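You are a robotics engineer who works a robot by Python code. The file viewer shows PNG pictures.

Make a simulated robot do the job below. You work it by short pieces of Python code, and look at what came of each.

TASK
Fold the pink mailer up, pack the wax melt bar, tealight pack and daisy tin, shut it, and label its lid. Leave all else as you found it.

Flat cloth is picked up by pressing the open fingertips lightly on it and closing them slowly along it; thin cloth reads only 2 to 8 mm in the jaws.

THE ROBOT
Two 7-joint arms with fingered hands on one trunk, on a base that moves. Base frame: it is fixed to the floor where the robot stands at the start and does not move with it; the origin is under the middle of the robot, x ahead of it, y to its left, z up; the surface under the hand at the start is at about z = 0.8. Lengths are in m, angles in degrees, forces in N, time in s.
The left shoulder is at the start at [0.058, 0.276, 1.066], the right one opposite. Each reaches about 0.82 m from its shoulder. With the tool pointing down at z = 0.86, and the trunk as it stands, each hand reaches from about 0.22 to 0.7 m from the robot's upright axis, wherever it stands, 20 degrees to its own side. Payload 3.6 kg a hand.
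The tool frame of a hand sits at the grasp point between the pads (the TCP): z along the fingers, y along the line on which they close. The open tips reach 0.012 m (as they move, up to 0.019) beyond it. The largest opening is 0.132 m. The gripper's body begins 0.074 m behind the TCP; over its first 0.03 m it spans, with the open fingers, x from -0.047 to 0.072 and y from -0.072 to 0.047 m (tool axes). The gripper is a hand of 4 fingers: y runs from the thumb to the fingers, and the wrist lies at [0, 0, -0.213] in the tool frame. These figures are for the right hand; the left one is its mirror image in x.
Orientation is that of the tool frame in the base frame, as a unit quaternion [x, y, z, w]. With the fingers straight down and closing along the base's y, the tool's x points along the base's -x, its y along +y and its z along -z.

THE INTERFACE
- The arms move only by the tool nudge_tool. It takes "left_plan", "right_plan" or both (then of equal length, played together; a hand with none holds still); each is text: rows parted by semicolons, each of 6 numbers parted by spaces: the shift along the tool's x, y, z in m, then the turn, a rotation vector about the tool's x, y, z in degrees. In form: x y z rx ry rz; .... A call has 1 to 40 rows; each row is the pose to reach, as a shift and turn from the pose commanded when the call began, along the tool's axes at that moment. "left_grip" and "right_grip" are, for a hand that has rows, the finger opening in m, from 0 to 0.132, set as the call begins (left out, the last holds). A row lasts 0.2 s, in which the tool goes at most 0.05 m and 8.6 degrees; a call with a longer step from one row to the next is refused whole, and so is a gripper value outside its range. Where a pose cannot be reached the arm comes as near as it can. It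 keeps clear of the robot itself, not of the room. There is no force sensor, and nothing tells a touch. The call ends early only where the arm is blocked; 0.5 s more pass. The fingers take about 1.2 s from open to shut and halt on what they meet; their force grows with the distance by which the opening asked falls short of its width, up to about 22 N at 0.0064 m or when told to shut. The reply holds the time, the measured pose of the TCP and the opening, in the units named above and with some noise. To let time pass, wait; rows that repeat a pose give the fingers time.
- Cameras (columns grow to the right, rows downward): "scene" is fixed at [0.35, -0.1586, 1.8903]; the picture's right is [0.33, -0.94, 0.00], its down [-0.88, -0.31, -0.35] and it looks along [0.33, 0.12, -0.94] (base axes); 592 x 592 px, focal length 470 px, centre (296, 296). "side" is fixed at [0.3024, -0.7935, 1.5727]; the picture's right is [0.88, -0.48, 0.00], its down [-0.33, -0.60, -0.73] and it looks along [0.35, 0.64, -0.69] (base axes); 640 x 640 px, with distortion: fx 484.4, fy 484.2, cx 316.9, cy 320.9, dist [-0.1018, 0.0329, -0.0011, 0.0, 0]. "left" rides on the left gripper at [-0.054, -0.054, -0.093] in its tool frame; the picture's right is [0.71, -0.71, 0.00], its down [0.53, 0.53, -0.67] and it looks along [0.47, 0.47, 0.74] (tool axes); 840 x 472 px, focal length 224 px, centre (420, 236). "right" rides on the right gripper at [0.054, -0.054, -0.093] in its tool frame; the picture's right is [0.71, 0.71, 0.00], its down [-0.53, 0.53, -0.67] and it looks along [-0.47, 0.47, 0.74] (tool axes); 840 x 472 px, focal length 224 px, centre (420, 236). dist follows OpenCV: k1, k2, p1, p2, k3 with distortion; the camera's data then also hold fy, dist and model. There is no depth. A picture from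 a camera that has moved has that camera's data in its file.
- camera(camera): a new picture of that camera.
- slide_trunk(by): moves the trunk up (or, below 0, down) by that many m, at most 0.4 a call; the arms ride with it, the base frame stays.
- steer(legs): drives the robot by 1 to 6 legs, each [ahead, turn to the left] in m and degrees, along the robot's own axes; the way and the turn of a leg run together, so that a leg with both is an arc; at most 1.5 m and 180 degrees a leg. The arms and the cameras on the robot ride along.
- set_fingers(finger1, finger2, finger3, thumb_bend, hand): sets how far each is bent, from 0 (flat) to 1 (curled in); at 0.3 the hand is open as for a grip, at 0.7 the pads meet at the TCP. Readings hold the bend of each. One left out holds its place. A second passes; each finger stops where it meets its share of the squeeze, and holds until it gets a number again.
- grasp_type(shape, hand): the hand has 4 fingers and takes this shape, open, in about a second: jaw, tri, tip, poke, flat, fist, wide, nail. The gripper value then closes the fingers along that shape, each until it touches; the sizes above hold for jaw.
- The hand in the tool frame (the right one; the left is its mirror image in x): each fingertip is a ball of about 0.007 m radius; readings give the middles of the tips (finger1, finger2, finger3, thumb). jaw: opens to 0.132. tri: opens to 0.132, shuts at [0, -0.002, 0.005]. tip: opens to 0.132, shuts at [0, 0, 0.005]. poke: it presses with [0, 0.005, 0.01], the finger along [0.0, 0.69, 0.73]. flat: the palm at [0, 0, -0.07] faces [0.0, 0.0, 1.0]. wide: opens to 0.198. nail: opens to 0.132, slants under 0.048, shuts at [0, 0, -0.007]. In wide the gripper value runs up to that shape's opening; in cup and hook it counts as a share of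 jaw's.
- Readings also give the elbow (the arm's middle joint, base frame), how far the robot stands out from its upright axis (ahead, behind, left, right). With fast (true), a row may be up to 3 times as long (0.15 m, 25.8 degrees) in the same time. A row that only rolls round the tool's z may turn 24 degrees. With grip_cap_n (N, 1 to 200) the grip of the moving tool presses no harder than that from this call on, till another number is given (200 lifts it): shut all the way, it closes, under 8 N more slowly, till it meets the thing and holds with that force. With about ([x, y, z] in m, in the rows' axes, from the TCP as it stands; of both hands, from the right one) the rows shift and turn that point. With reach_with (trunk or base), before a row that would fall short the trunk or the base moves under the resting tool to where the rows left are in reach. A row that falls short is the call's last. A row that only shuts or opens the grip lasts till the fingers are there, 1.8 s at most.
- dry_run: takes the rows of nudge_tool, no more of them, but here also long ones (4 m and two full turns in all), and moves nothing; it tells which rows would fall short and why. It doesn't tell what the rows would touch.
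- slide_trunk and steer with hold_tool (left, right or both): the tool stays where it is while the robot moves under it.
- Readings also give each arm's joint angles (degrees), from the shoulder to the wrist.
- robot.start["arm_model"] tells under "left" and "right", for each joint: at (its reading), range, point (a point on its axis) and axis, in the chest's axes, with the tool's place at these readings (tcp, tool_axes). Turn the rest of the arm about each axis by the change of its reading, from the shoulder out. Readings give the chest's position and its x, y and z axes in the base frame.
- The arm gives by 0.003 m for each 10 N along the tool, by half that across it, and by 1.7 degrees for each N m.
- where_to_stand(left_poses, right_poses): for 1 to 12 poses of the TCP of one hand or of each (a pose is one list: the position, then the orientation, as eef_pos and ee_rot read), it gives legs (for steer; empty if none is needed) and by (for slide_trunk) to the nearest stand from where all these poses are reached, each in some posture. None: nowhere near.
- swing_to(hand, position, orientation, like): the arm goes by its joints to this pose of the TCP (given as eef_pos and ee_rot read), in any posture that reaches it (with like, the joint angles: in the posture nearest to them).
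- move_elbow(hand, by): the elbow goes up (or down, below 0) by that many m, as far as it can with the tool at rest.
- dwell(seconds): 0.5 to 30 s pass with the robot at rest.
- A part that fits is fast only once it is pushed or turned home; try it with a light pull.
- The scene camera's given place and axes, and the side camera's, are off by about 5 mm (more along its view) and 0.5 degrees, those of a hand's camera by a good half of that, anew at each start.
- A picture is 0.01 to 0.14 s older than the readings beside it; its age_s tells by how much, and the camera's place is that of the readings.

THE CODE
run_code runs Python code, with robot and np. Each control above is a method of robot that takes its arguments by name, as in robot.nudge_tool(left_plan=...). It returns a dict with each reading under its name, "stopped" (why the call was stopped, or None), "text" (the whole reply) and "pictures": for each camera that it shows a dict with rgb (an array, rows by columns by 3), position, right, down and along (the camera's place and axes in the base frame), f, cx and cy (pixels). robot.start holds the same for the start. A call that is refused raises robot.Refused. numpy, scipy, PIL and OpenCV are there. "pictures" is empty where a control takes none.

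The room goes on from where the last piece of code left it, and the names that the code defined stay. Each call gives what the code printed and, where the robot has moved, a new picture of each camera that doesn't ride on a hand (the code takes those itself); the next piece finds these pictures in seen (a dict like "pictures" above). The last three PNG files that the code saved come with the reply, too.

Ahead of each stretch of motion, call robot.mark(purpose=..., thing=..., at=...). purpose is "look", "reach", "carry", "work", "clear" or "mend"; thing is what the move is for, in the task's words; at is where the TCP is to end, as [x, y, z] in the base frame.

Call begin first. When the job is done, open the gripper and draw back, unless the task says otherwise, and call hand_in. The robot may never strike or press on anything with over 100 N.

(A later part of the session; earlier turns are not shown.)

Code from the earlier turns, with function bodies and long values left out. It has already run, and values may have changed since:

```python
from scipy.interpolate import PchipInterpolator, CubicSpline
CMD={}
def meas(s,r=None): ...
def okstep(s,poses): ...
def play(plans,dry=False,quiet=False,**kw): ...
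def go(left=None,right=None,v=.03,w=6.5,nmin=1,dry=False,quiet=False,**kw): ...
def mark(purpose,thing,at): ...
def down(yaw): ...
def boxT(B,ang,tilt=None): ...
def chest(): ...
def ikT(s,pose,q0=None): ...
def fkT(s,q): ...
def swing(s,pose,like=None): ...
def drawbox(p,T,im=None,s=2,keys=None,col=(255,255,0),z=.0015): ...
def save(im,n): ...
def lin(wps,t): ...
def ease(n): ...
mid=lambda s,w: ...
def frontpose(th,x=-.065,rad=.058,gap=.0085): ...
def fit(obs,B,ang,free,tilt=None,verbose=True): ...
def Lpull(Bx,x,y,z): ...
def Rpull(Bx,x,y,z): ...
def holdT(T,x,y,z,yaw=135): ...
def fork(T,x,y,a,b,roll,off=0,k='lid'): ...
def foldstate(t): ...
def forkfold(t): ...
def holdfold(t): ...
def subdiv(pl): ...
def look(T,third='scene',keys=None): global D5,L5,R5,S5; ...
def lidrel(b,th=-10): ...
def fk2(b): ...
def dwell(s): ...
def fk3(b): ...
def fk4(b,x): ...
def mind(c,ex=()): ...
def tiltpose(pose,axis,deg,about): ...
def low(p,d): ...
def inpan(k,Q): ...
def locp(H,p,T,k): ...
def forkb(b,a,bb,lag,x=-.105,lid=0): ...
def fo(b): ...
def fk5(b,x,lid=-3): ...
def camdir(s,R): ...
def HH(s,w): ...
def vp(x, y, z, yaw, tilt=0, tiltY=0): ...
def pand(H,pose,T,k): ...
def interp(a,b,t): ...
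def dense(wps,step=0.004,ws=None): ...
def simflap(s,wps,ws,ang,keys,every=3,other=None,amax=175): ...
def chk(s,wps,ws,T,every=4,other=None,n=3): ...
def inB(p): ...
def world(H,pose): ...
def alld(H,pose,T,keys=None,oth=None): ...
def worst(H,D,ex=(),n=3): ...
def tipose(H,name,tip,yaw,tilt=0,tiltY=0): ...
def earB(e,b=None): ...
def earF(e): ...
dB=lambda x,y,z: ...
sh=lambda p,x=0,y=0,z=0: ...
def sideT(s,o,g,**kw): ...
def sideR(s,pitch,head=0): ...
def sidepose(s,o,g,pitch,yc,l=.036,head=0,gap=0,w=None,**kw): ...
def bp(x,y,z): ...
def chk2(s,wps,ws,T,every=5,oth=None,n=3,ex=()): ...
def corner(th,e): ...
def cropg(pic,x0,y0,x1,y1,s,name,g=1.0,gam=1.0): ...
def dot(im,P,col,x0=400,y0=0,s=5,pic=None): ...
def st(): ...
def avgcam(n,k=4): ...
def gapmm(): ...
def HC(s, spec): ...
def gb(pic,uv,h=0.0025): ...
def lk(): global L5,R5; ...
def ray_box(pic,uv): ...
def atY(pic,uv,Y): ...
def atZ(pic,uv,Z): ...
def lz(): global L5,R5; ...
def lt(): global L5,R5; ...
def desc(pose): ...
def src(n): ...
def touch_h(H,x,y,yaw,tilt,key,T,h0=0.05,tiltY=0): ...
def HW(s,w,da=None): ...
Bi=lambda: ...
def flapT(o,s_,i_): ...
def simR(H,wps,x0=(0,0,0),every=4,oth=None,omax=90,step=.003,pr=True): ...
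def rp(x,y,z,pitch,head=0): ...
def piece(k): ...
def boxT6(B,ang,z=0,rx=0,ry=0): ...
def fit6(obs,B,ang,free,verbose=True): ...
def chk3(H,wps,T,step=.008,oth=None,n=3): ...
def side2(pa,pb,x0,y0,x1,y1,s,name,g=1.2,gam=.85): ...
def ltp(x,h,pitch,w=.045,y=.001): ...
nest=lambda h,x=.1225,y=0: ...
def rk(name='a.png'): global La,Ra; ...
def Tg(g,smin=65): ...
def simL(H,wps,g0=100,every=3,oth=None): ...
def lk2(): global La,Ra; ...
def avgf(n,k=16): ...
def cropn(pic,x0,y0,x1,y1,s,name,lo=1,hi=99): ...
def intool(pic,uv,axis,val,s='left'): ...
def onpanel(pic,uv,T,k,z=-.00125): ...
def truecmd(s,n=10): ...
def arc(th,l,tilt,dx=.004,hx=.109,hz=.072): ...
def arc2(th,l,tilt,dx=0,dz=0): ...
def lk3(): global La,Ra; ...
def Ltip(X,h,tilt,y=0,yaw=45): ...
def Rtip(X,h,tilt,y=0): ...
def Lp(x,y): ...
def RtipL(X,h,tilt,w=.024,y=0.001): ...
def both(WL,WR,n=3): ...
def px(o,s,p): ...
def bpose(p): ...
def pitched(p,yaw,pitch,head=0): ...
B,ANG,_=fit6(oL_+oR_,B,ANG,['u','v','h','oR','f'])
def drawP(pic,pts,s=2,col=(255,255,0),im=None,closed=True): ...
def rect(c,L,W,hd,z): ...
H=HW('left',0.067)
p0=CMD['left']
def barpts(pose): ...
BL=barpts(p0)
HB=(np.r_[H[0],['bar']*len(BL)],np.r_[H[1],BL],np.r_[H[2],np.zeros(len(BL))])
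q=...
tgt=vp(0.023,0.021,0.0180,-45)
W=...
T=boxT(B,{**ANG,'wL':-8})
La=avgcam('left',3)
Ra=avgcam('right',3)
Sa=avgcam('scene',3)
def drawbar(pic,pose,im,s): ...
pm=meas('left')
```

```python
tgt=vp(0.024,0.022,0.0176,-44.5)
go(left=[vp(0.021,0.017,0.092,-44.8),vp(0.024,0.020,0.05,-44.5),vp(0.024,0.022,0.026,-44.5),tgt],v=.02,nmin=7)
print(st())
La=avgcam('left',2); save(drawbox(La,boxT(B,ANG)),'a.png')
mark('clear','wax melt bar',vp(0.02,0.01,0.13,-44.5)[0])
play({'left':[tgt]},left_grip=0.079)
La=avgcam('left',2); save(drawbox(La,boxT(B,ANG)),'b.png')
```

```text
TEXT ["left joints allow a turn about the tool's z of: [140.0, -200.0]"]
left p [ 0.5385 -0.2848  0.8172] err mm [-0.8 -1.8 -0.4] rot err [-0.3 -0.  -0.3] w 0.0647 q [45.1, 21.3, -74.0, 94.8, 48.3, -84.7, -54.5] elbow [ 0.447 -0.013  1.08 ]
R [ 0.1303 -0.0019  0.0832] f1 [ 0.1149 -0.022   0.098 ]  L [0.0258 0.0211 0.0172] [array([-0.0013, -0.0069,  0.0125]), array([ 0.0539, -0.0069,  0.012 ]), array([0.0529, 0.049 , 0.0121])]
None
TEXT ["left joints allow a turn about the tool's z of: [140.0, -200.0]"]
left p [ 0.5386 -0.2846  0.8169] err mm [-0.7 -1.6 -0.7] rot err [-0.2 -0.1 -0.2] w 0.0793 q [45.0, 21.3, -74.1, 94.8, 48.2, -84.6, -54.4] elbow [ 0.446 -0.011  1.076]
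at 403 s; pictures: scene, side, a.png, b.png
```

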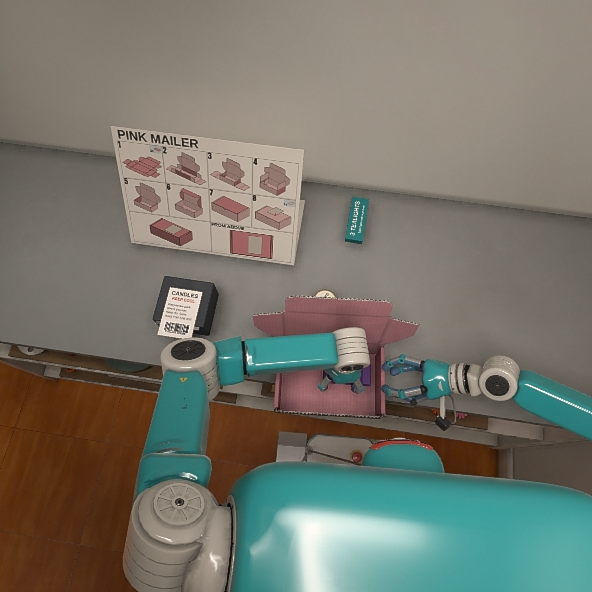

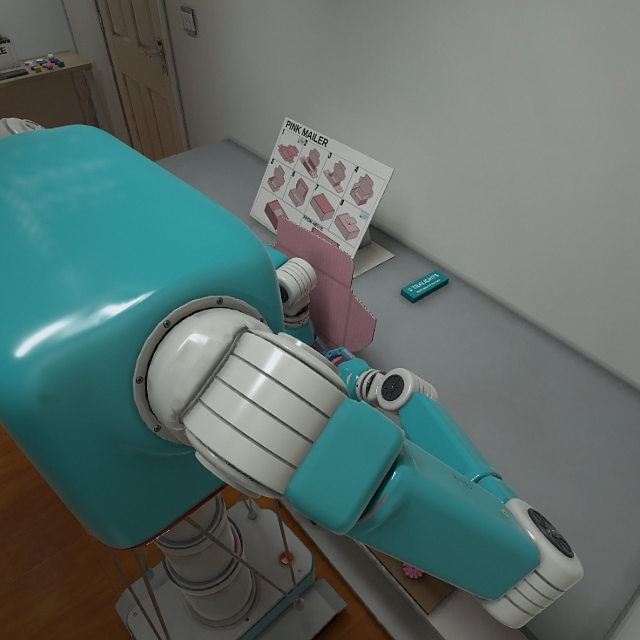

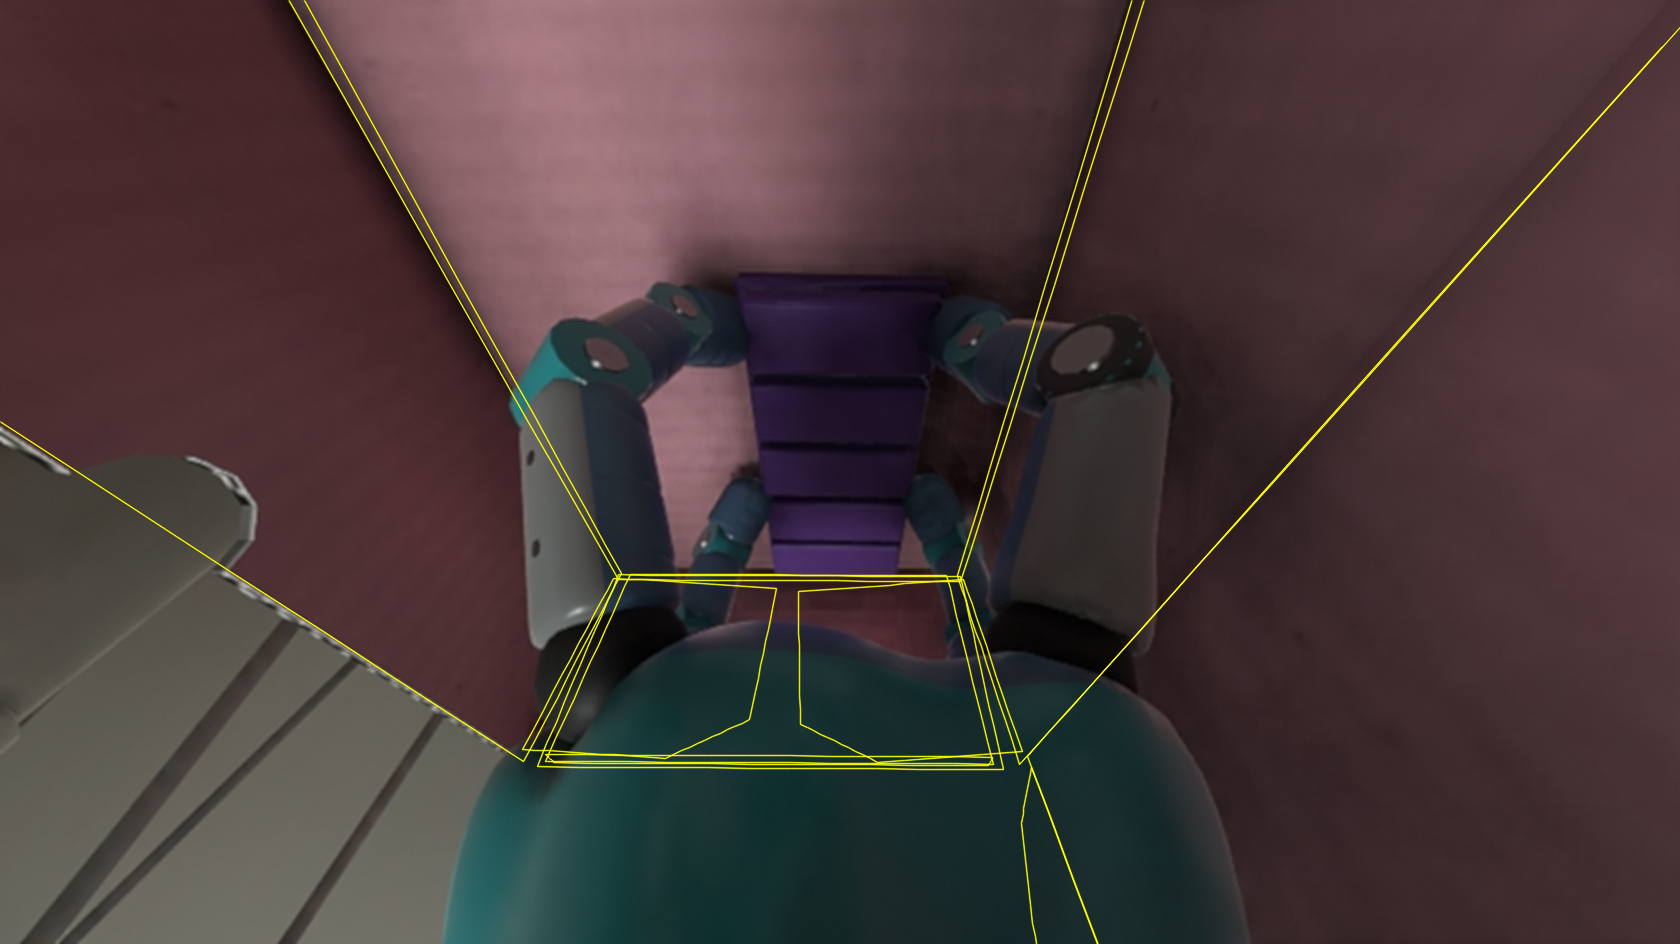

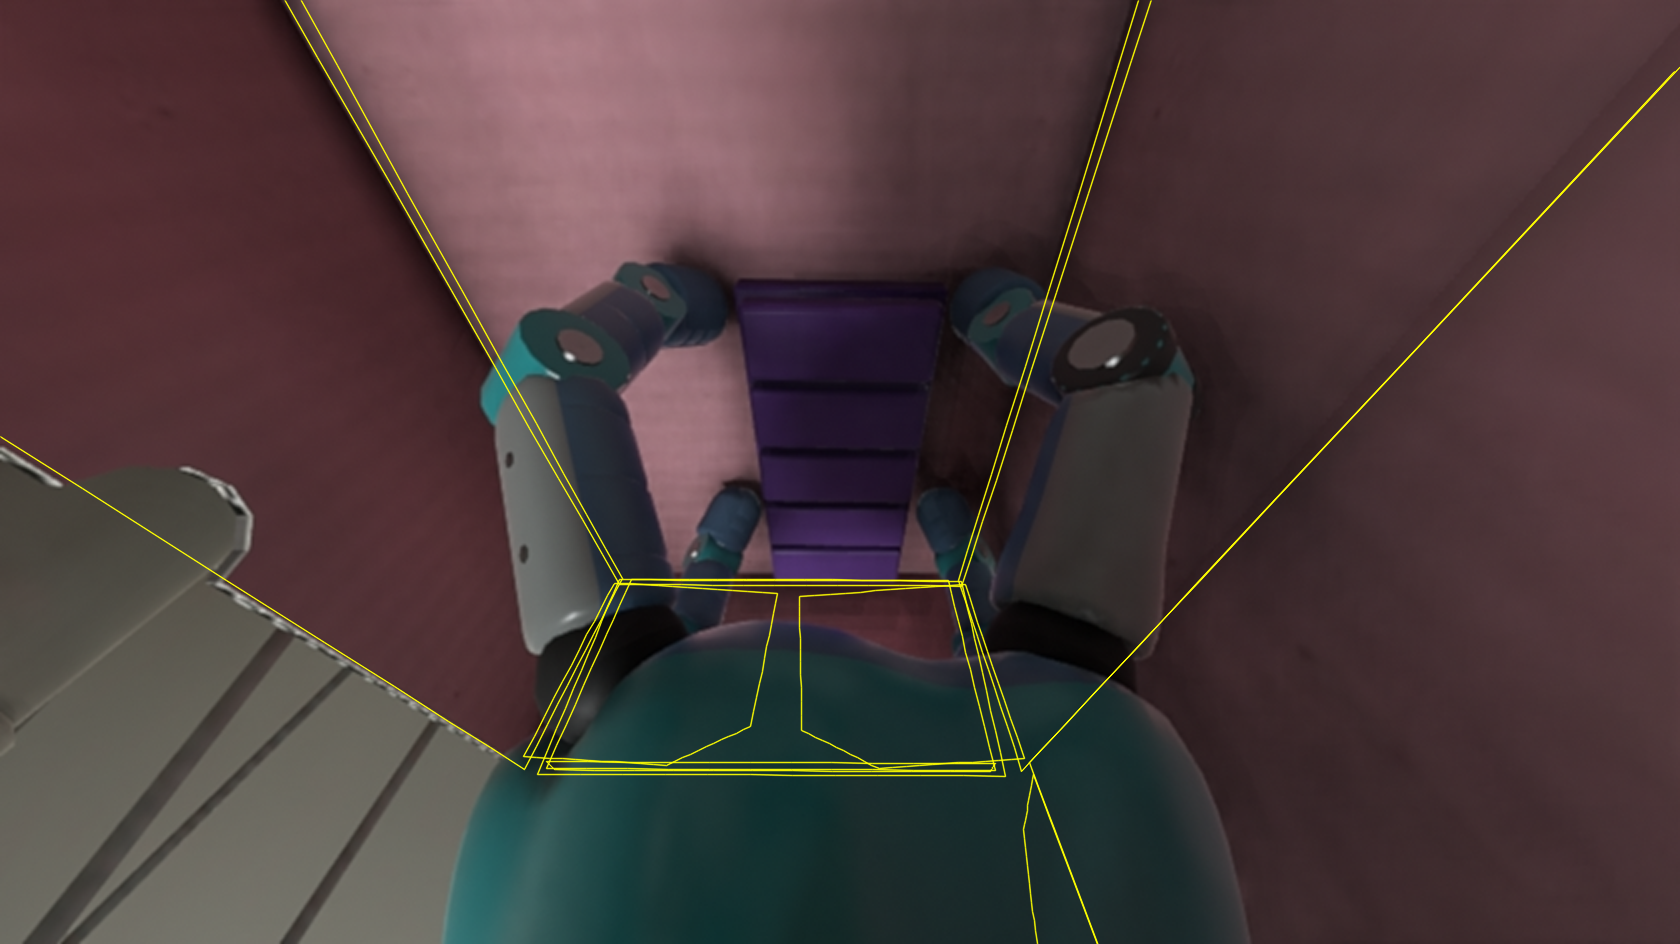

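```python
T=boxT(B,ANG)
HL=HW('left',0.079); HR=HW('right',0.045)
r0=CMD['right']
WL=[vp(0.023,0.018,0.055,-44.5),vp(0.018,0.010,0.10,-44.5),vp(-0.02,0.0,0.135,-35),vp(-0.07,-0.002,0.145,-18),vp(-0.11,-0.002,0.15,0),vp(-0.14,0.0,0.15,20),vp(-0.16,0.0,0.15,40)]
WR=[r0,r0,vp(0.124,0.0,0.087,135,48),vp(0.119,0.0,0.088,135,32),vp(0.114,0.0,0.086,135,16),vp(0.1115,0,0.078,135,3),vp(0.1115,0,0.061,135,0)]
a,b=CMD['left'],r0
qL=qR=None
for l,r_ in zip(WL,WR):
    for t in (.5,1):
        pl,pr=interp(a,l,t),interp(b,r_,t)
        print(worst(HL,alld(HL,pl,T,oth=(HR,pr)),n=2),worst(HR,alld(HR,pr,T),n=2))
    qL,e,el=ikT('left',l,qL); qR,e2,er=ikT('right',r_,qR); print('   ',np.round(qL),round(e,3),el.round(3),np.round(qR),round(e2,3),er.round(3))
    a,b=l,r_
print(robot.start['arm_model']['left'])
```

```text
[(7, 'f3p', 'b'), (7, 'f3p', 'lid')] [(12, 'thtip', 'oR'), (14, 'thtip', 'sR')]
[(11, 'f3p', 'lid'), (12, 'f3m', 'b')] [(12, 'thtip', 'oR'), (14, 'thtip', 'sR')]
    [ 47.  23. -72. 101.  51. -90. -51.] 0.001 [ 0.454 -0.005  1.088] [ 28.  44. -66. 107.  88. -30.  -9.] 0.0 [ 0.417 -0.823  1.077]
[(18, 'f3p', 'lid'), (21, 'f3m', 'b')] [(12, 'thtip', 'oR'), (14, 'thtip', 'sR')]
[(25, 'f3p', 'lid'), (35, 'f3tip', 'b')] [(12, 'thtip', 'oR'), (14, 'thtip', 'sR')]
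    [ 49.  25. -69. 109.  54. -95. -48.] 0.001 [0.462 0.004 1.102] [ 28.  44. -66. 107.  88. -30.  -9.] 0.0 [ 0.417 -0.823  1.077]
[(29, 'f3p', 'lid'), (42, 'palm', 'tuck')] [(11, 'thtip', 'oR'), (12, 'thtip', 'sR')]
[(33, 'f3p', 'lid'), (49, 'palm', 'tuck')] [(9, 'thtip', 'oR'), (10, 'thtip', 'sR')]
    [  47.   32.  -64.  119.   57. -101.  -38.] 0.002 [0.451 0.039 1.11 ] [ 32.  42. -66. 110.  71. -40.  11.] 0.011 [ 0.438 -0.808  1.081]
[(30, 'f3p', 'lid'), (47, 'f3p', 'tuck')] [(9, 'thtip', 'oR'), (9, 'thtip', 'sR')]
[(28, 'f3p', 'lid'), (43, 'f3p', 'tuck')] [(9, 'f3tip', 'oR'), (9, 'f3tip', 'sR')]
    [  42.   39.  -58.  125.   58. -102.  -25.] 0.002 [0.423 0.081 1.111] [ 40.  36. -68. 113.  57. -59.  29.] 0.008 [ 0.471 -0.774  1.089]
[(26, 'f3p', 'lid'), (33, 'f3p', 'wL')] [(9, 'f3tip', 'oR'), (9, 'f3tip', 'sR')]
[(25, 'f3p', 'wL'), (26, 'f3p', 'lid')] [(8, 'f3tip', 'oR'), (8, 'f3tip', 'sR')]
    [  37.   45.  -52.  129.   59. -103.  -13.] 0.002 [0.394 0.111 1.111] [ 48.  28. -72. 110.  54. -75.  39.] 0.004 [ 0.505 -0.721  1.101]
[(25, 'f3p', 'wL'), (38, 'f3p', 'lid')] [(8, 'f3tip', 'oR'), (8, 'f3tip', 'sR')]
[(27, 'f3p', 'wL'), (58, 'f3m', 'lid')] [(7, 'f3tip', 'oR'), (7, 'f3tip', 'sR')]
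    [  32.   48.  -46.  130.   58. -104.    2.] 0.002 [0.368 0.129 1.108] [ 53.  20. -76. 103.  55. -87.  44.] 0.003 [ 0.521 -0.672  1.11 ]
[(34, 'f3p', 'wL'), (53, 'f2m', 'lid')] [(7, 'thtip', 'oR'), (10, 'f3tip', 'sR')]
[(45, 'f2p', 'wL'), (46, 'f2p', 'lid')] [(8, 'f3tip', 'oR'), (10, 'f1tip', 'iR')]
    [  27.   49.  -41.  130.   58. -105.   17.] 0.002 [0.348 0.136 1.102] [ 53.  18. -78.  99.  54. -87.  44.] 0.001 [ 0.519 -0.66   1.105]
{'at': [91.89, 42.17, -49.79, 105.59, -78.5, 111.14, -4.58], 'range': [[-66.0, 170.0], [-23.0, 147.0], [-147.0, 147.0], [2.0, 144.0], [-164.0, 164.0], [-115.0, 115.0], [-172.0, 172.0]], 'point': [[0.0188, 0.2146, 0.0014], [0.0388, 0.2765, 0.0213], [0.1236, 0.3134, 0.0357], [0.3302, 0.3747, 0.0817], [0.3623, 0.2934, 0.1231], [0.3713, 0.1113, 0.1946], [0.3756, 0.1113, 0.1398]], 'axis': [[0.0003, -0.9553, -0.2955], [-0.034, -0.2953, 0.9548], [-0.9058, -0.3946, -0.1543], [0.2986, -0.3362, -0.8932], [-0.0461, 0.9298, -0.3653], [0.9937, 0.0801, 0.0787], [-0.079, 0.0, 0.9969]], 'slides': [False, False, False, False, False, False, False], 'tcp': [0.3881, 0.1113, -0.0176], 'tool_axes': [[-0.9969, -0.0003, -0.079], [-0.0003, 1.0, 0.0], [0.079, 0.0, -0.9969]]}
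at 403 s; pictures: none, as the robot has not moved
```

```python
WL=[vp(0.023,0.018,0.055,-44.5),vp(0.018,0.010,0.10,-44.5),vp(-0.01,0.002,0.135,-37),vp(-0.045,0.0,0.155,-25),vp(-0.075,0.0,0.168,-12),vp(-0.10,0.0,0.176,0),vp(-0.115,0.002,0.18,10)]
WR=[r0,vp(0.125,0.001,0.085,135,54),vp(0.122,0.0,0.088,135,44),vp(0.118,0.0,0.088,135,30),vp(0.114,0.0,0.086,135,15),vp(0.1115,0,0.078,135,3),vp(0.1115,0,0.060,135,0)]
pl=both(WL,WR,2)
print(all(okstep(s,p) for s,p in pl.items()))
a=CMD['left']
for l,r_ in zip(pl['left'],pl['right']): print(worst(HL,alld(HL,l,T,oth=(HR,r_)),n=2),worst(HR,alld(HR,r_,T),n=1))
mark('reach','pink mailer',WR[-1][0])
play(pl)
print(st())
look(T)
```

```text
True
[(7, 'f3p', 'b'), (7, 'f3p', 'lid')] [(12, 'thtip', 'oR')]
[(11, 'f3p', 'lid'), (12, 'f3m', 'b')] [(12, 'thtip', 'oR')]
[(18, 'f3p', 'lid'), (21, 'f3m', 'b')] [(10, 'thtip', 'oR')]
[(25, 'f3p', 'lid'), (35, 'f3tip', 'b')] [(8, 'thtip', 'oR')]
[(28, 'f3p', 'lid'), (41, 'palm', 'tuck')] [(9, 'thtip', 'oR')]
[(32, 'f3p', 'lid'), (47, 'palm', 'tuck')] [(9, 'thtip', 'oR')]
[(31, 'f3p', 'lid'), (45, 'f3p', 'tuck')] [(9, 'thtip', 'oR')]
[(30, 'f3p', 'lid'), (39, 'f3p', 'tuck')] [(9, 'thtip', 'oR')]
[(28, 'f3p', 'lid'), (34, 'f3p', 'tuck')] [(8, 'thtip', 'oR')]
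[(27, 'f3p', 'lid'), (30, 'f3p', 'tuck')] [(8, 'thtip', 'oR')]
[(27, 'f3p', 'lid'), (28, 'f3p', 'tuck')] [(8, 'f3tip', 'oR')]
[(27, 'f3p', 'lid'), (27, 'f3p', 'tuck')] [(7, 'f3tip', 'oR')]
[(26, 'f3p', 'wL'), (27, 'f3p', 'lid')] [(7, 'thtip', 'oR')]
[(27, 'f3m', 'wL'), (32, 'f3p', 'lid')] [(8, 'f3tip', 'oR')]
TEXT ["left joints allow a turn about the tool's z of: [180.0, -170.0]", "right joints allow a turn about the tool's z of: [170.0, -230.0]"]
left p [ 0.5074 -0.1459  0.9798] err mm [ 0.2  0.3 -0.2] rot err [-0.   0.1  0. ] w 0.0787 q [46.8, 51.6, -57.2, 131.1, 67.7, -97.9, 2.5] elbow [0.418 0.13  1.164]
right p [ 0.525  -0.3735  0.8596] err mm [ 0.  -1.5 -0.4] rot err [ 0.1 -0.  -0. ] w 0.0444 q [54.8, 18.7, -80.0, 99.5, 55.2, -85.5, 45.0] elbow [ 0.524 -0.659  1.112]
R [ 0.113  -0.0001  0.0596] f1 [ 0.092  -0.0208  0.0542]  L [-0.1153  0.0022  0.1798] [array([-0.1073, -0.0432,  0.1747]), array([-0.0701,  0.0094,  0.1754]), array([-0.1241,  0.0479,  0.1743])]
None
at 406 s; pictures: scene, side, a.png, b.png, c.png
```

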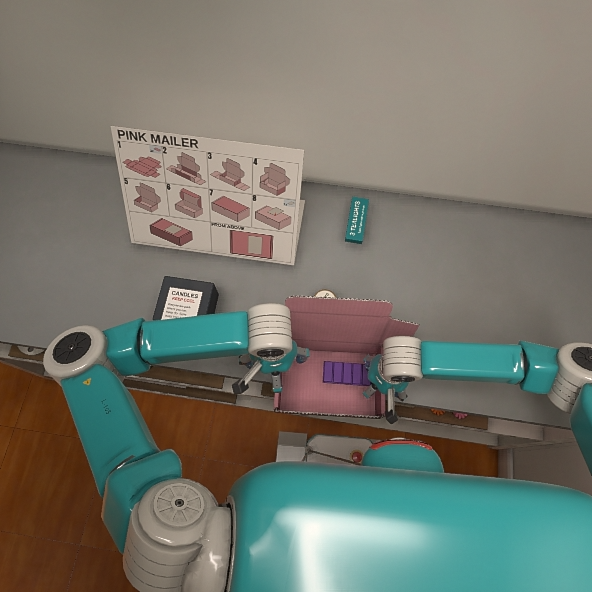

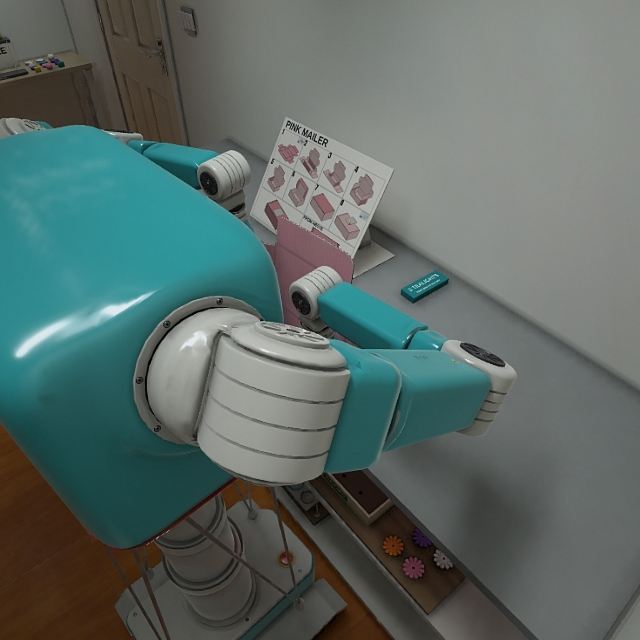

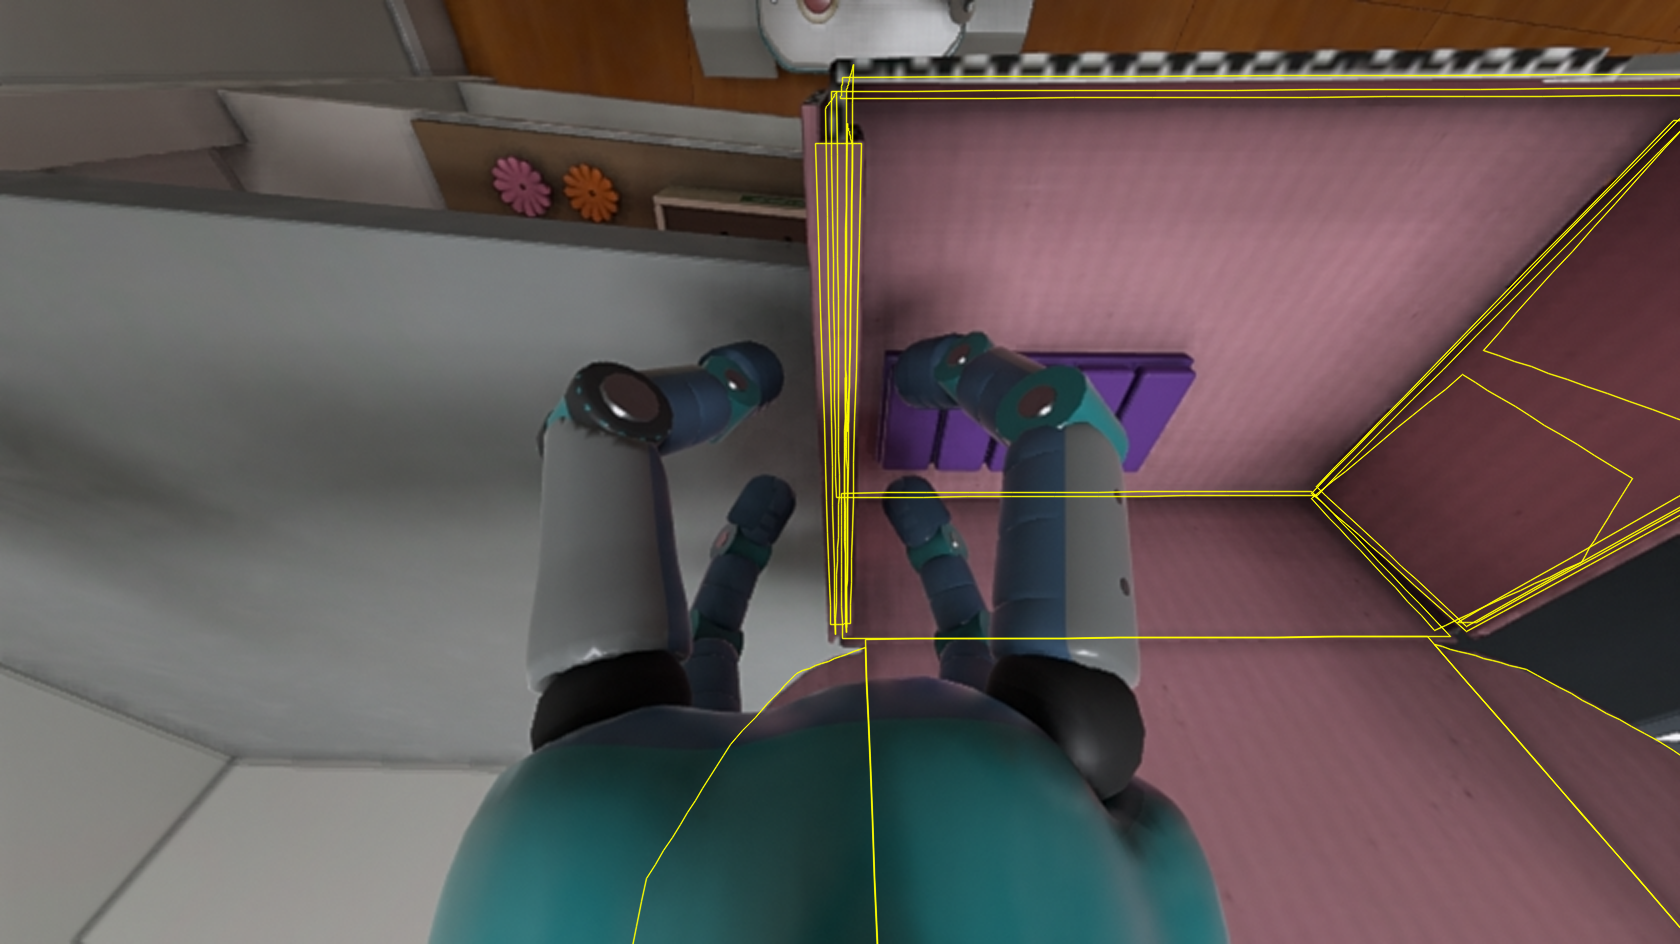

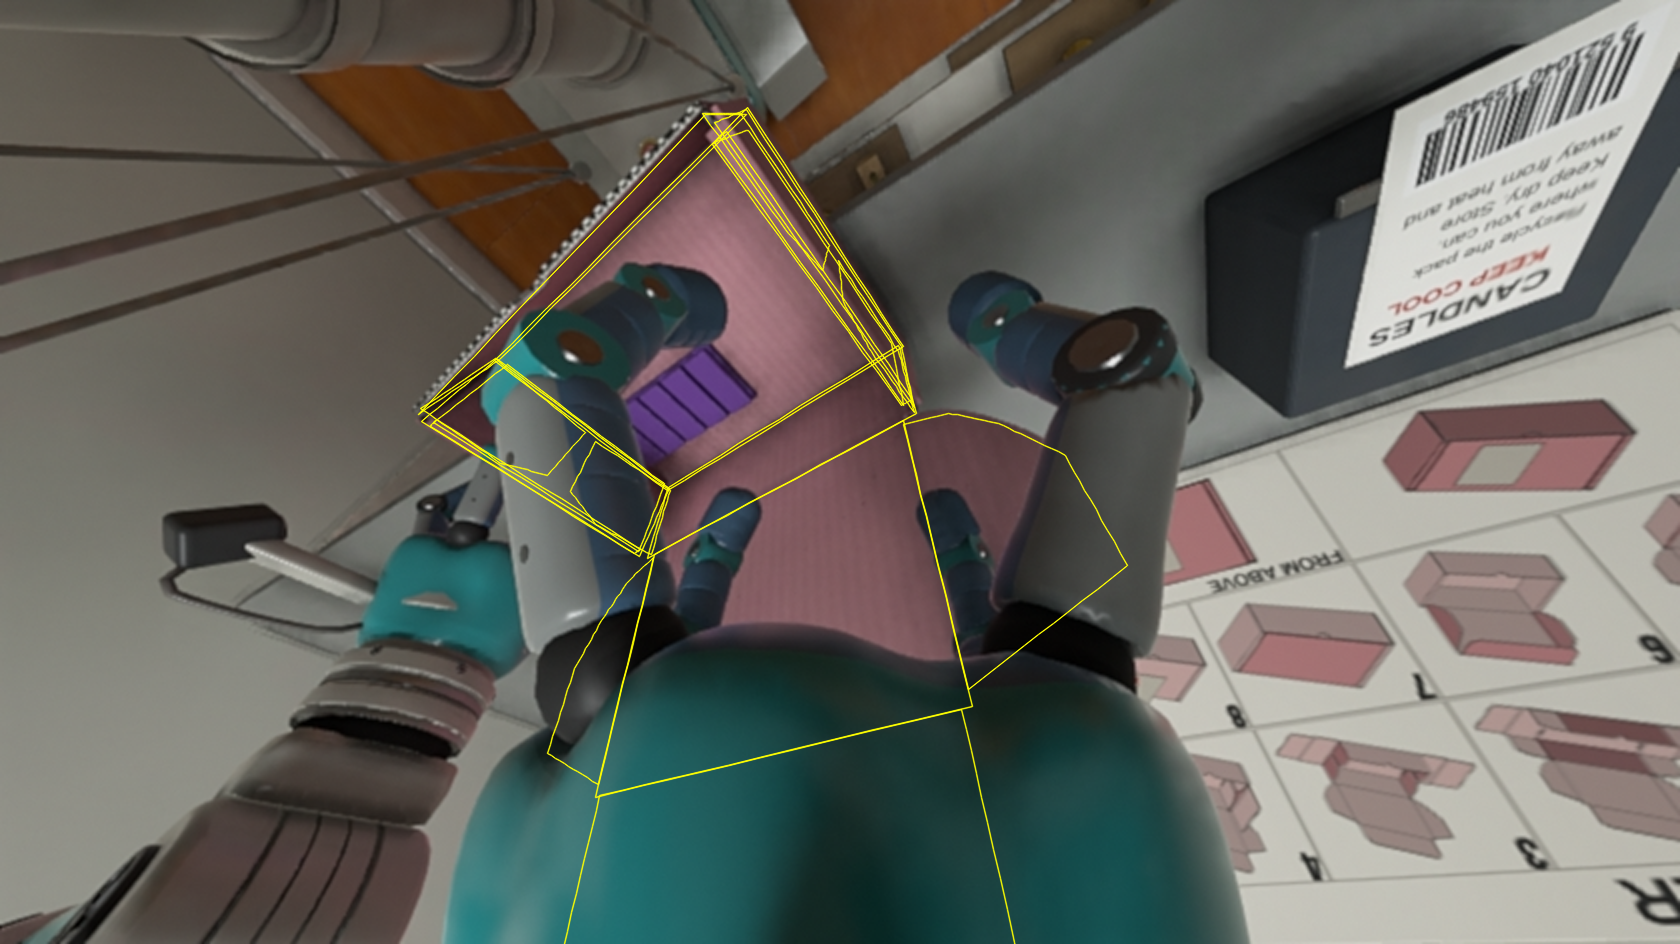

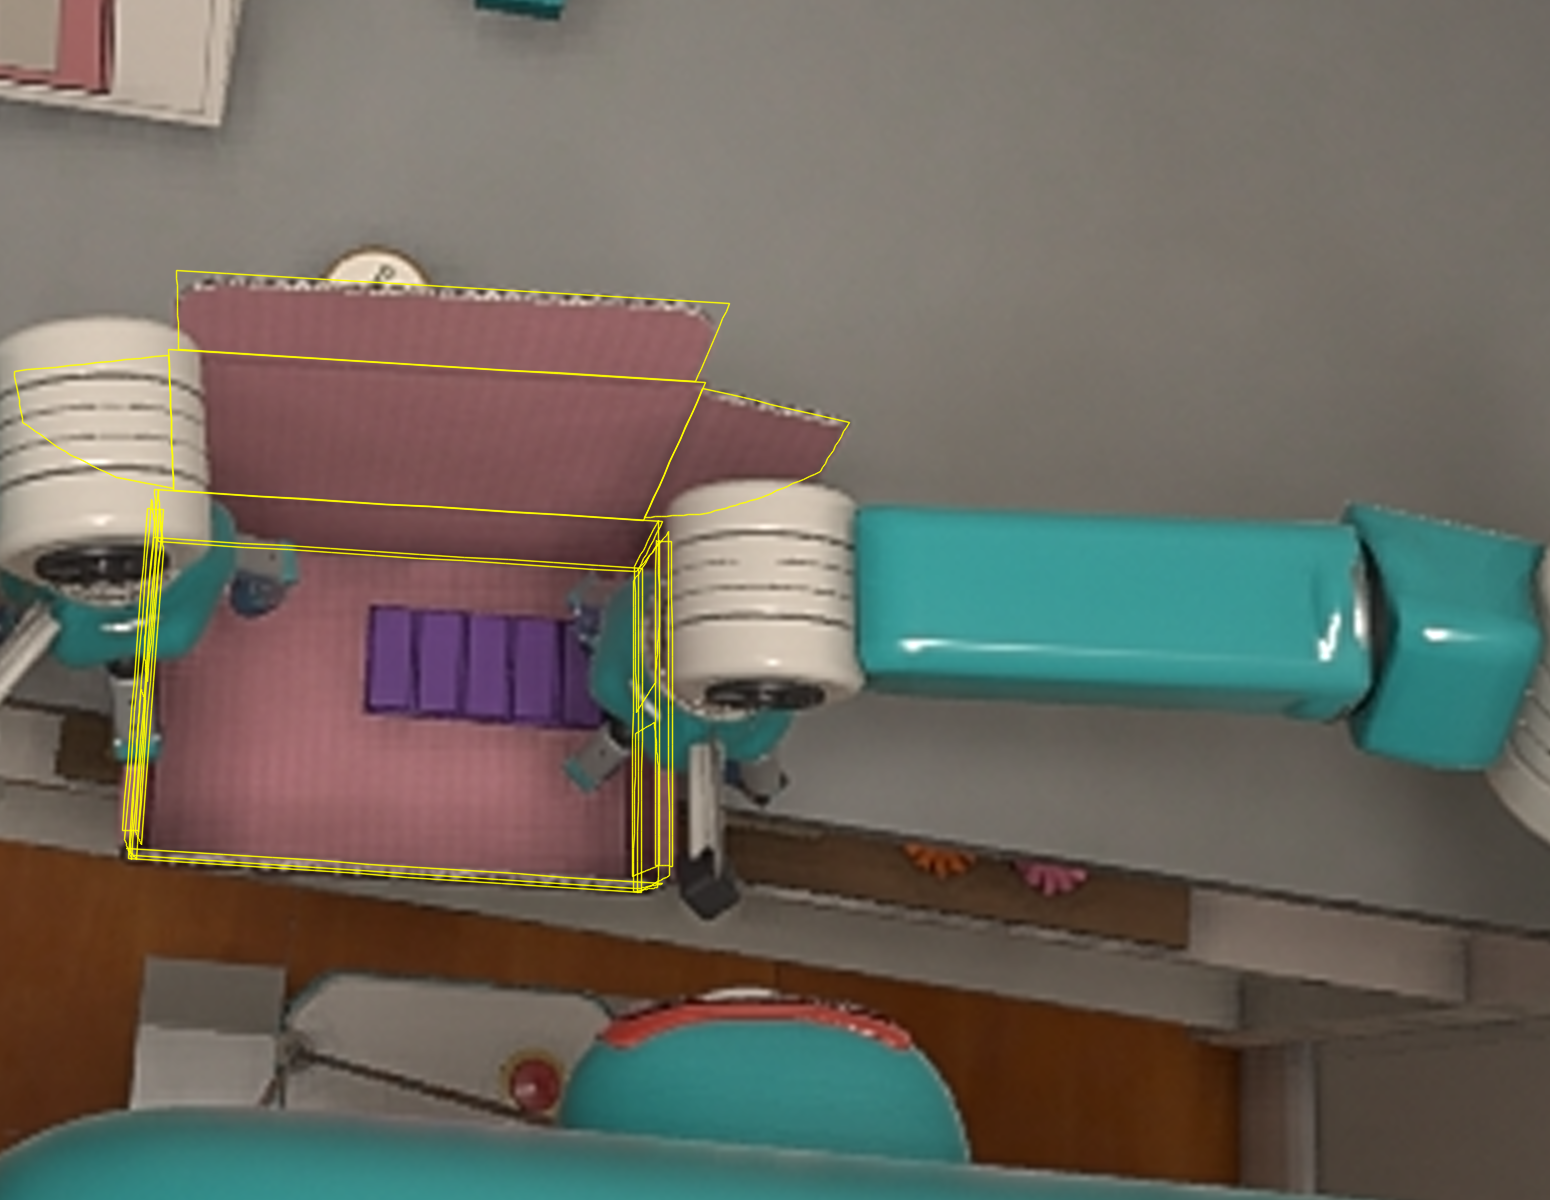

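```python
def labpose(p,head,pitchdown,roll):
    # hand pointing along heading 'head', pitched down; roll: table yaw of the unpitched hand
    return pitched(p,roll,90-pitchdown,head)
def wts(L=None,R=None):
    kw={}
    if L: kw['left_poses']=[bpose(p) for p in L]
    if R: kw['right_poses']=[bpose(p) for p in R]
    r=robot.where_to_stand(**kw); return r['text']
for psi in (0,-20,-35,-50):
    print('disp',psi,wts([labpose((0.557,0.10,0.8727),psi,0,135)]))
for (bu,bv,bh) in ((0.60,-0.49,-5),(0.60,-0.49,-12),(0.62,-0.49,-5)):
    for psi in (0,-20,-35,-50):
        Tb=boxT(np.array([bu,bv,bh]),{})['base']
        p=(Tb@np.array([0.021,-0.045,0.115,1]))[:3]
        print(bu,bv,bh,psi,wts([labpose(p,psi+bh,20,135)]))
```

```text
disp 0 legs: []
by: 0.0
disp -20 legs: []
by: -0.1
disp -35 legs: []
by: -0.1
disp -50 legs: []
by: -0.2
0.6 -0.49 -5 0 legs: [[0.0, -90.0], [0.075, 0.0], [0.0, 90.0]]
by: 0.0
0.6 -0.49 -5 -20 legs: []
by: 0.0
0.6 -0.49 -5 -35 legs: [[0.0, -90.0], [0.075, 0.0], [0.0, 90.0]]
by: 0.1
0.6 -0.49 -5 -50 legs: [[0.0, -90.0], [0.075, 0.0], [0.0, 90.0]]
by: 0.1
0.6 -0.49 -12 0 legs: [[0.0, -90.0], [0.075, 0.0], [0.0, 90.0]]
by: 0.0
0.6 -0.49 -12 -20 legs: [[0.0, -90.0], [0.15, 0.0], [0.0, 90.0]]
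by: 0.0
0.6 -0.49 -12 -35 legs: [[0.0, -90.0], [0.075, 0.0], [0.0, 90.0]]
by: 0.1
0.6 -0.49 -12 -50 legs: [[0.0, -90.0], [0.15, 0.0], [0.0, 90.0]]
by: 0.0
0.62 -0.49 -5 0 legs: [[0.0, -90.0], [0.075, 0.0], [0.0, 90.0]]
by: 0.0
0.62 -0.49 -5 -20 legs: [[0.0, -90.0], [0.15, 0.0], [0.0, 90.0]]
by: 0.0
0.62 -0.49 -5 -35 legs: [[0.0, -90.0], [0.15, 0.0], [0.0, 90.0]]
by: 0.0
0.62 -0.49 -5 -50 legs: [[0.0, -90.0], [0.15, 0.0], [0.0, 90.0]]
by: 0.0
at 406 s; pictures: scene, side
```

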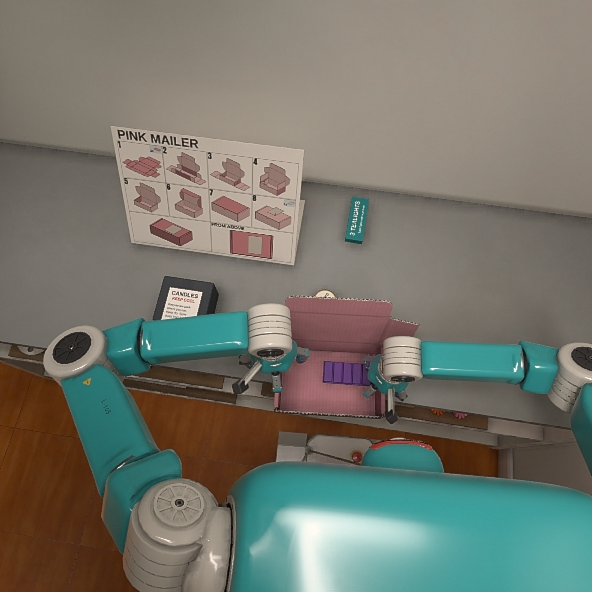

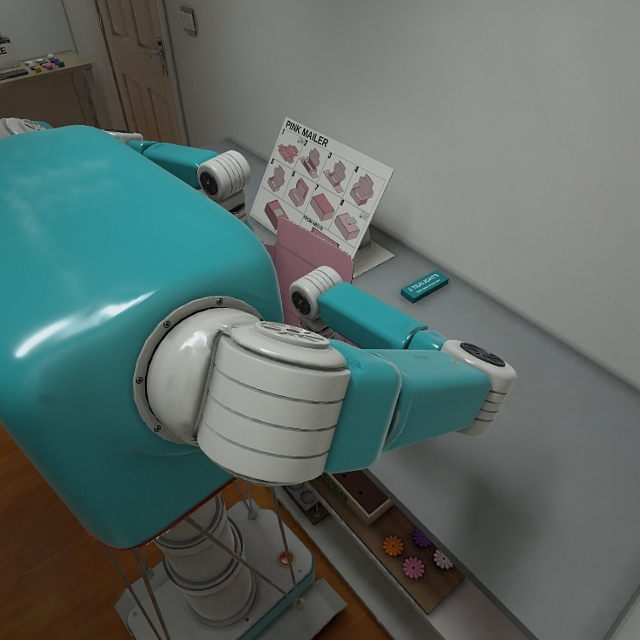

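```python
for (bu,bv,bh) in ((0.60,-0.33,0),(0.60,-0.28,0),(0.60,-0.24,0)):
    for psi in (0,-15):
        Tb=boxT(np.array([bu,bv,bh]),{})['base']
        p=(Tb@np.array([0.021,-0.045,0.115,1]))[:3]
        print(bu,bv,bh,psi,wts([labpose(p,psi+bh,20,135)]).replace('\n',' '))
B1=np.array([0.595,-0.495,-3.0])
def holdB(Bx,x,y,z,yaw): return holdT(boxT(Bx,{}),x,y,z,yaw)
Bs=[B+(B1-B)*np.array([min(1,t*1.25),t,t]) for t in np.linspace(0,1,7)[1:]]
WRs=[holdB(b,0.1115,0,0.060+(0.002 if i<5 else 0),135) for i,b in enumerate(Bs)]
q=None
for w in WRs:
    q,e,el=ikT('right',w,q); print(w[0].round(3),np.round(q),round(e,3),el.round(3))
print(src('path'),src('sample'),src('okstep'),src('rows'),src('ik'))
```

```text
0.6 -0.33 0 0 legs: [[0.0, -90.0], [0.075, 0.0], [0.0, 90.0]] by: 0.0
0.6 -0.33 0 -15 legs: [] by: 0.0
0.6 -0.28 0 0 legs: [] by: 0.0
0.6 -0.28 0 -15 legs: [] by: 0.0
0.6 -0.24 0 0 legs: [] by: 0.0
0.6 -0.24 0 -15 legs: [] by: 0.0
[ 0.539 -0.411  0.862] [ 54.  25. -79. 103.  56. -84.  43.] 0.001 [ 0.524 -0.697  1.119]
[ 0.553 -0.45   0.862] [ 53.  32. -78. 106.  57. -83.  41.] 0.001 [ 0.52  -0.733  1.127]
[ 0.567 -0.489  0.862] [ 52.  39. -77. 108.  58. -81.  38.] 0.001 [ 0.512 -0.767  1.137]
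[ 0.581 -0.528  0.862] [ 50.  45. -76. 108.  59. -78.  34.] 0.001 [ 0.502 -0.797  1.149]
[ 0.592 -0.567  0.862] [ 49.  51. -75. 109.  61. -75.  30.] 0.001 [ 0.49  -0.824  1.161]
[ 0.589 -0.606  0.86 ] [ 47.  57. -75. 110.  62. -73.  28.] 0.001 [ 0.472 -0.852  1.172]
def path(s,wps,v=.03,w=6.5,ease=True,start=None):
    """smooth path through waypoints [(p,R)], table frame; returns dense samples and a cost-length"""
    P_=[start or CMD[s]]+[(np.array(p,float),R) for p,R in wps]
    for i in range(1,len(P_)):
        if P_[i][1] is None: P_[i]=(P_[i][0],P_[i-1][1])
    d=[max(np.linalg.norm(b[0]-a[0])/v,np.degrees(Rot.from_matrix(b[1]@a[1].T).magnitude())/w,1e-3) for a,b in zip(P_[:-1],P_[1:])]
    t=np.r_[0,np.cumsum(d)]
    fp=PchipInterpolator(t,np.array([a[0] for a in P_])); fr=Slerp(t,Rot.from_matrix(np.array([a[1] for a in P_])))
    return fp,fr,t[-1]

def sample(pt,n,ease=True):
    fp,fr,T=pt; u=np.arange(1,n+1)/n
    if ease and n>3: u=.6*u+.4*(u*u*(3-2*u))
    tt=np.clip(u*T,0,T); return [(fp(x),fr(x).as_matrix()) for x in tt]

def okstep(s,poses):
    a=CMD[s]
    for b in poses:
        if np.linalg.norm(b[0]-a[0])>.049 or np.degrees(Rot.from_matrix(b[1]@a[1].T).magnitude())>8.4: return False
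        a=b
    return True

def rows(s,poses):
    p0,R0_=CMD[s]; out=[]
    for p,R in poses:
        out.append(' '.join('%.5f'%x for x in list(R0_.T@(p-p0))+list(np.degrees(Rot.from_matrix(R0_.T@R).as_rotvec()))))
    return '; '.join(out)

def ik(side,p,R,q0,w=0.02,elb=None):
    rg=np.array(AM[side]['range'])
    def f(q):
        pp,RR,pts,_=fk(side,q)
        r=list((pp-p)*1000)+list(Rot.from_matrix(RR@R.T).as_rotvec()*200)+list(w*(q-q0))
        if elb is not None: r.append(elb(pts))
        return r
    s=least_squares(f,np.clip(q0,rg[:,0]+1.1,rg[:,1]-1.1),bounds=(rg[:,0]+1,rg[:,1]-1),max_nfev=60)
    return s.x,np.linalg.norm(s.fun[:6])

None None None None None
at 406 s; pictures: scene, side
```

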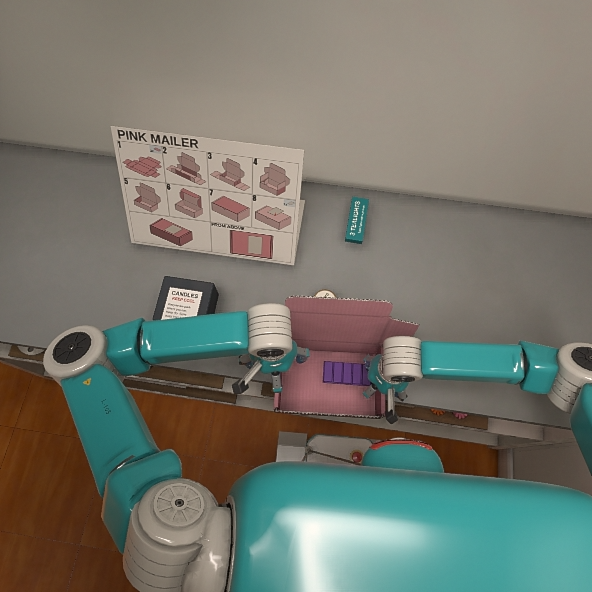

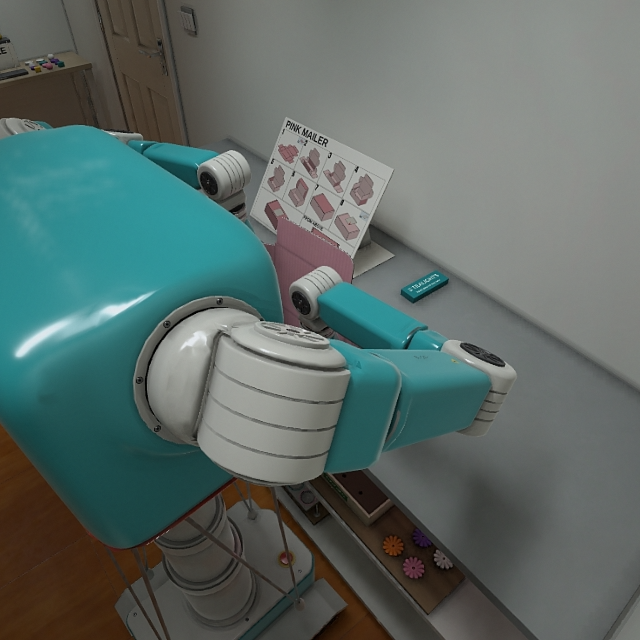

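```python
N=20
def ease(u): return .5*u+.5*u*u*(3-2*u)
l0=CMD['left']
plL=[];plR=[];Bs=[]
fp=PchipInterpolator([0,.35,.6,.8,1],np.array([l0[0],[0.535,-0.165,0.992],[0.60,-0.20,1.005],[0.71,-0.245,1.0],[0.82,-0.27,0.965]]))
for i in range(1,N+1):
    u=i/N; t=ease(min(1,u/0.75))
    b=B+(B1-B)*np.array([min(1,t*1.2),t,t]); Bs.append(b)
    plR.append(holdB(b,0.1115,0,0.060+(0.002 if t<0.9 else 0),135))
    e=ease(u)
    plL.append(pitched(fp(e),-75+120*e,36*e**1.5))
print(okstep('left',plL),okstep('right',plR))
qL=None
for l,r_,b in zip(plL,plR,Bs):
    qL,e,el=ikT('left',l,qL)
    print(l[0].round(3),worst(HL,alld(HL,l,boxT(b,ANG)),n=2),np.round(qL),el.round(3))
play({'left':plL,'right':plR},dry=True)
```

```text
True True
[ 0.507 -0.146  0.981] [(32, 'f3m', 'wL'), (44, 'f3p', 'lid')] [ 47.  51. -57. 131.  67. -98.   6.] [0.418 0.127 1.162]
[ 0.508 -0.147  0.982] [(38, 'f3m', 'wL'), (59, 'f3m', 'lid')] [ 46.  51. -56. 131.  67. -99.  10.] [0.418 0.126 1.16 ]
[ 0.51  -0.149  0.983] [(45, 'f3m', 'wL'), (72, 'f2m', 'lid')] [ 46.  50. -56. 131.  66. -99.  15.] [0.418 0.125 1.158]
[ 0.514 -0.151  0.984] [(56, 'f3m', 'wL'), (72, 'f2m', 'lid')] [  46.   50.  -55.  131.   65. -100.   21.] [0.419 0.122 1.155]
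[ 0.518 -0.154  0.986] [(70, 'f2m', 'wL'), (75, 'f2m', 'lid')] [  45.   49.  -54.  131.   64. -101.   27.] [0.42  0.118 1.151]
[ 0.524 -0.158  0.988] [(69, 'f2m', 'wL'), (82, 'f2p', 'lid')] [  45.   48.  -54.  131.   62. -102.   33.] [0.422 0.114 1.147]
[ 0.531 -0.162  0.991] [(69, 'f2m', 'wL'), (93, 'f2m', 'lid')] [  45.   46.  -53.  131.   60. -103.   40.] [0.424 0.108 1.142]
[ 0.539 -0.167  0.993] [(73, 'f2m', 'wL'), (107, 'f2m', 'lid')] [  45.   45.  -52.  130.   58. -104.   46.] [0.426 0.102 1.137]
[ 0.551 -0.174  0.997] [(79, 'f2m', 'wL'), (120, 'f2m', 'lid')] [  45.   43.  -51.  129.   56. -105.   53.] [0.431 0.093 1.132]
[ 0.567 -0.183  1.001] [(85, 'f2m', 'wL'), (131, 'f2m', 'lid')] [  45.   40.  -50.  127.   53. -106.   59.] [0.437 0.082 1.128]
[ 0.587 -0.194  1.004] [(91, 'f2tip', 'wL'), (135, 'f1m', 'lid')] [  46.   37.  -50.  124.   49. -106.   65.] [0.444 0.069 1.124]
[ 0.61  -0.205  1.005] [(87, 'f1tip', 'wL'), (123, 'f1m', 'lid')] [  47.   34.  -50.  120.   46. -105.   70.] [0.45  0.054 1.12 ]
[ 0.641 -0.219  1.004] [(59, 'f1tip', 'wL'), (104, 'f1m', 'lid')] [  48.   31.  -49.  114.   42. -103.   74.] [0.459 0.036 1.117]
[ 0.676 -0.233  1.002] [(40, 'f1m', 'wL'), (90, 'f1m', 'lid')] [  50.   27.  -49.  107.   38. -100.   77.] [0.469 0.016 1.117]
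[ 0.708 -0.244  1.   ] [(44, 'f1m', 'wL'), (87, 'cam', 'tuck')] [ 51.  24. -49. 100.  34. -96.  81.] [ 0.476 -0.003  1.117]
[ 0.736 -0.252  0.996] [(48, 'thm', 'wL'), (59, 'cam', 'tuck')] [ 52.  21. -48.  93.  30. -92.  84.] [ 0.48  -0.018  1.117]
[ 0.762 -0.259  0.989] [(33, 'thp', 'wL'), (40, 'cam', 'tuck')] [ 53.  18. -48.  87.  27. -88.  87.] [ 0.483 -0.032  1.116]
[ 0.785 -0.264  0.98 ] [(32, 'thp', 'wL'), (36, 'cam', 'tuck')] [ 53.  16. -47.  81.  24. -83.  90.] [ 0.485 -0.046  1.115]
[ 0.804 -0.268  0.972] [(43, 'cam', 'tuck'), (44, 'thp', 'wL')] [ 54.  14. -47.  75.  22. -78.  93.] [ 0.487 -0.058  1.115]
[ 0.82  -0.27   0.965] [(54, 'cam', 'tuck'), (56, 'thp', 'wL')] [ 54.  12. -46.  70.  20. -74.  95.] [ 0.488 -0.069  1.116]
dry: every row is in reach
left fingertips at the last pose, as now bent (base frame): [[0.889, -0.144, 0.979], [0.877, -0.08, 0.98], [0.826, -0.089, 0.941], [0.838, -0.153, 0.941]]
right fingertips at the last pose, as now bent (base frame): [[0.667, -0.471, 0.854], [0.708, -0.466, 0.854], [0.713, -0.507, 0.854], [0.673, -0.512, 0.854]]
at 406 s; pictures: scene, side
```

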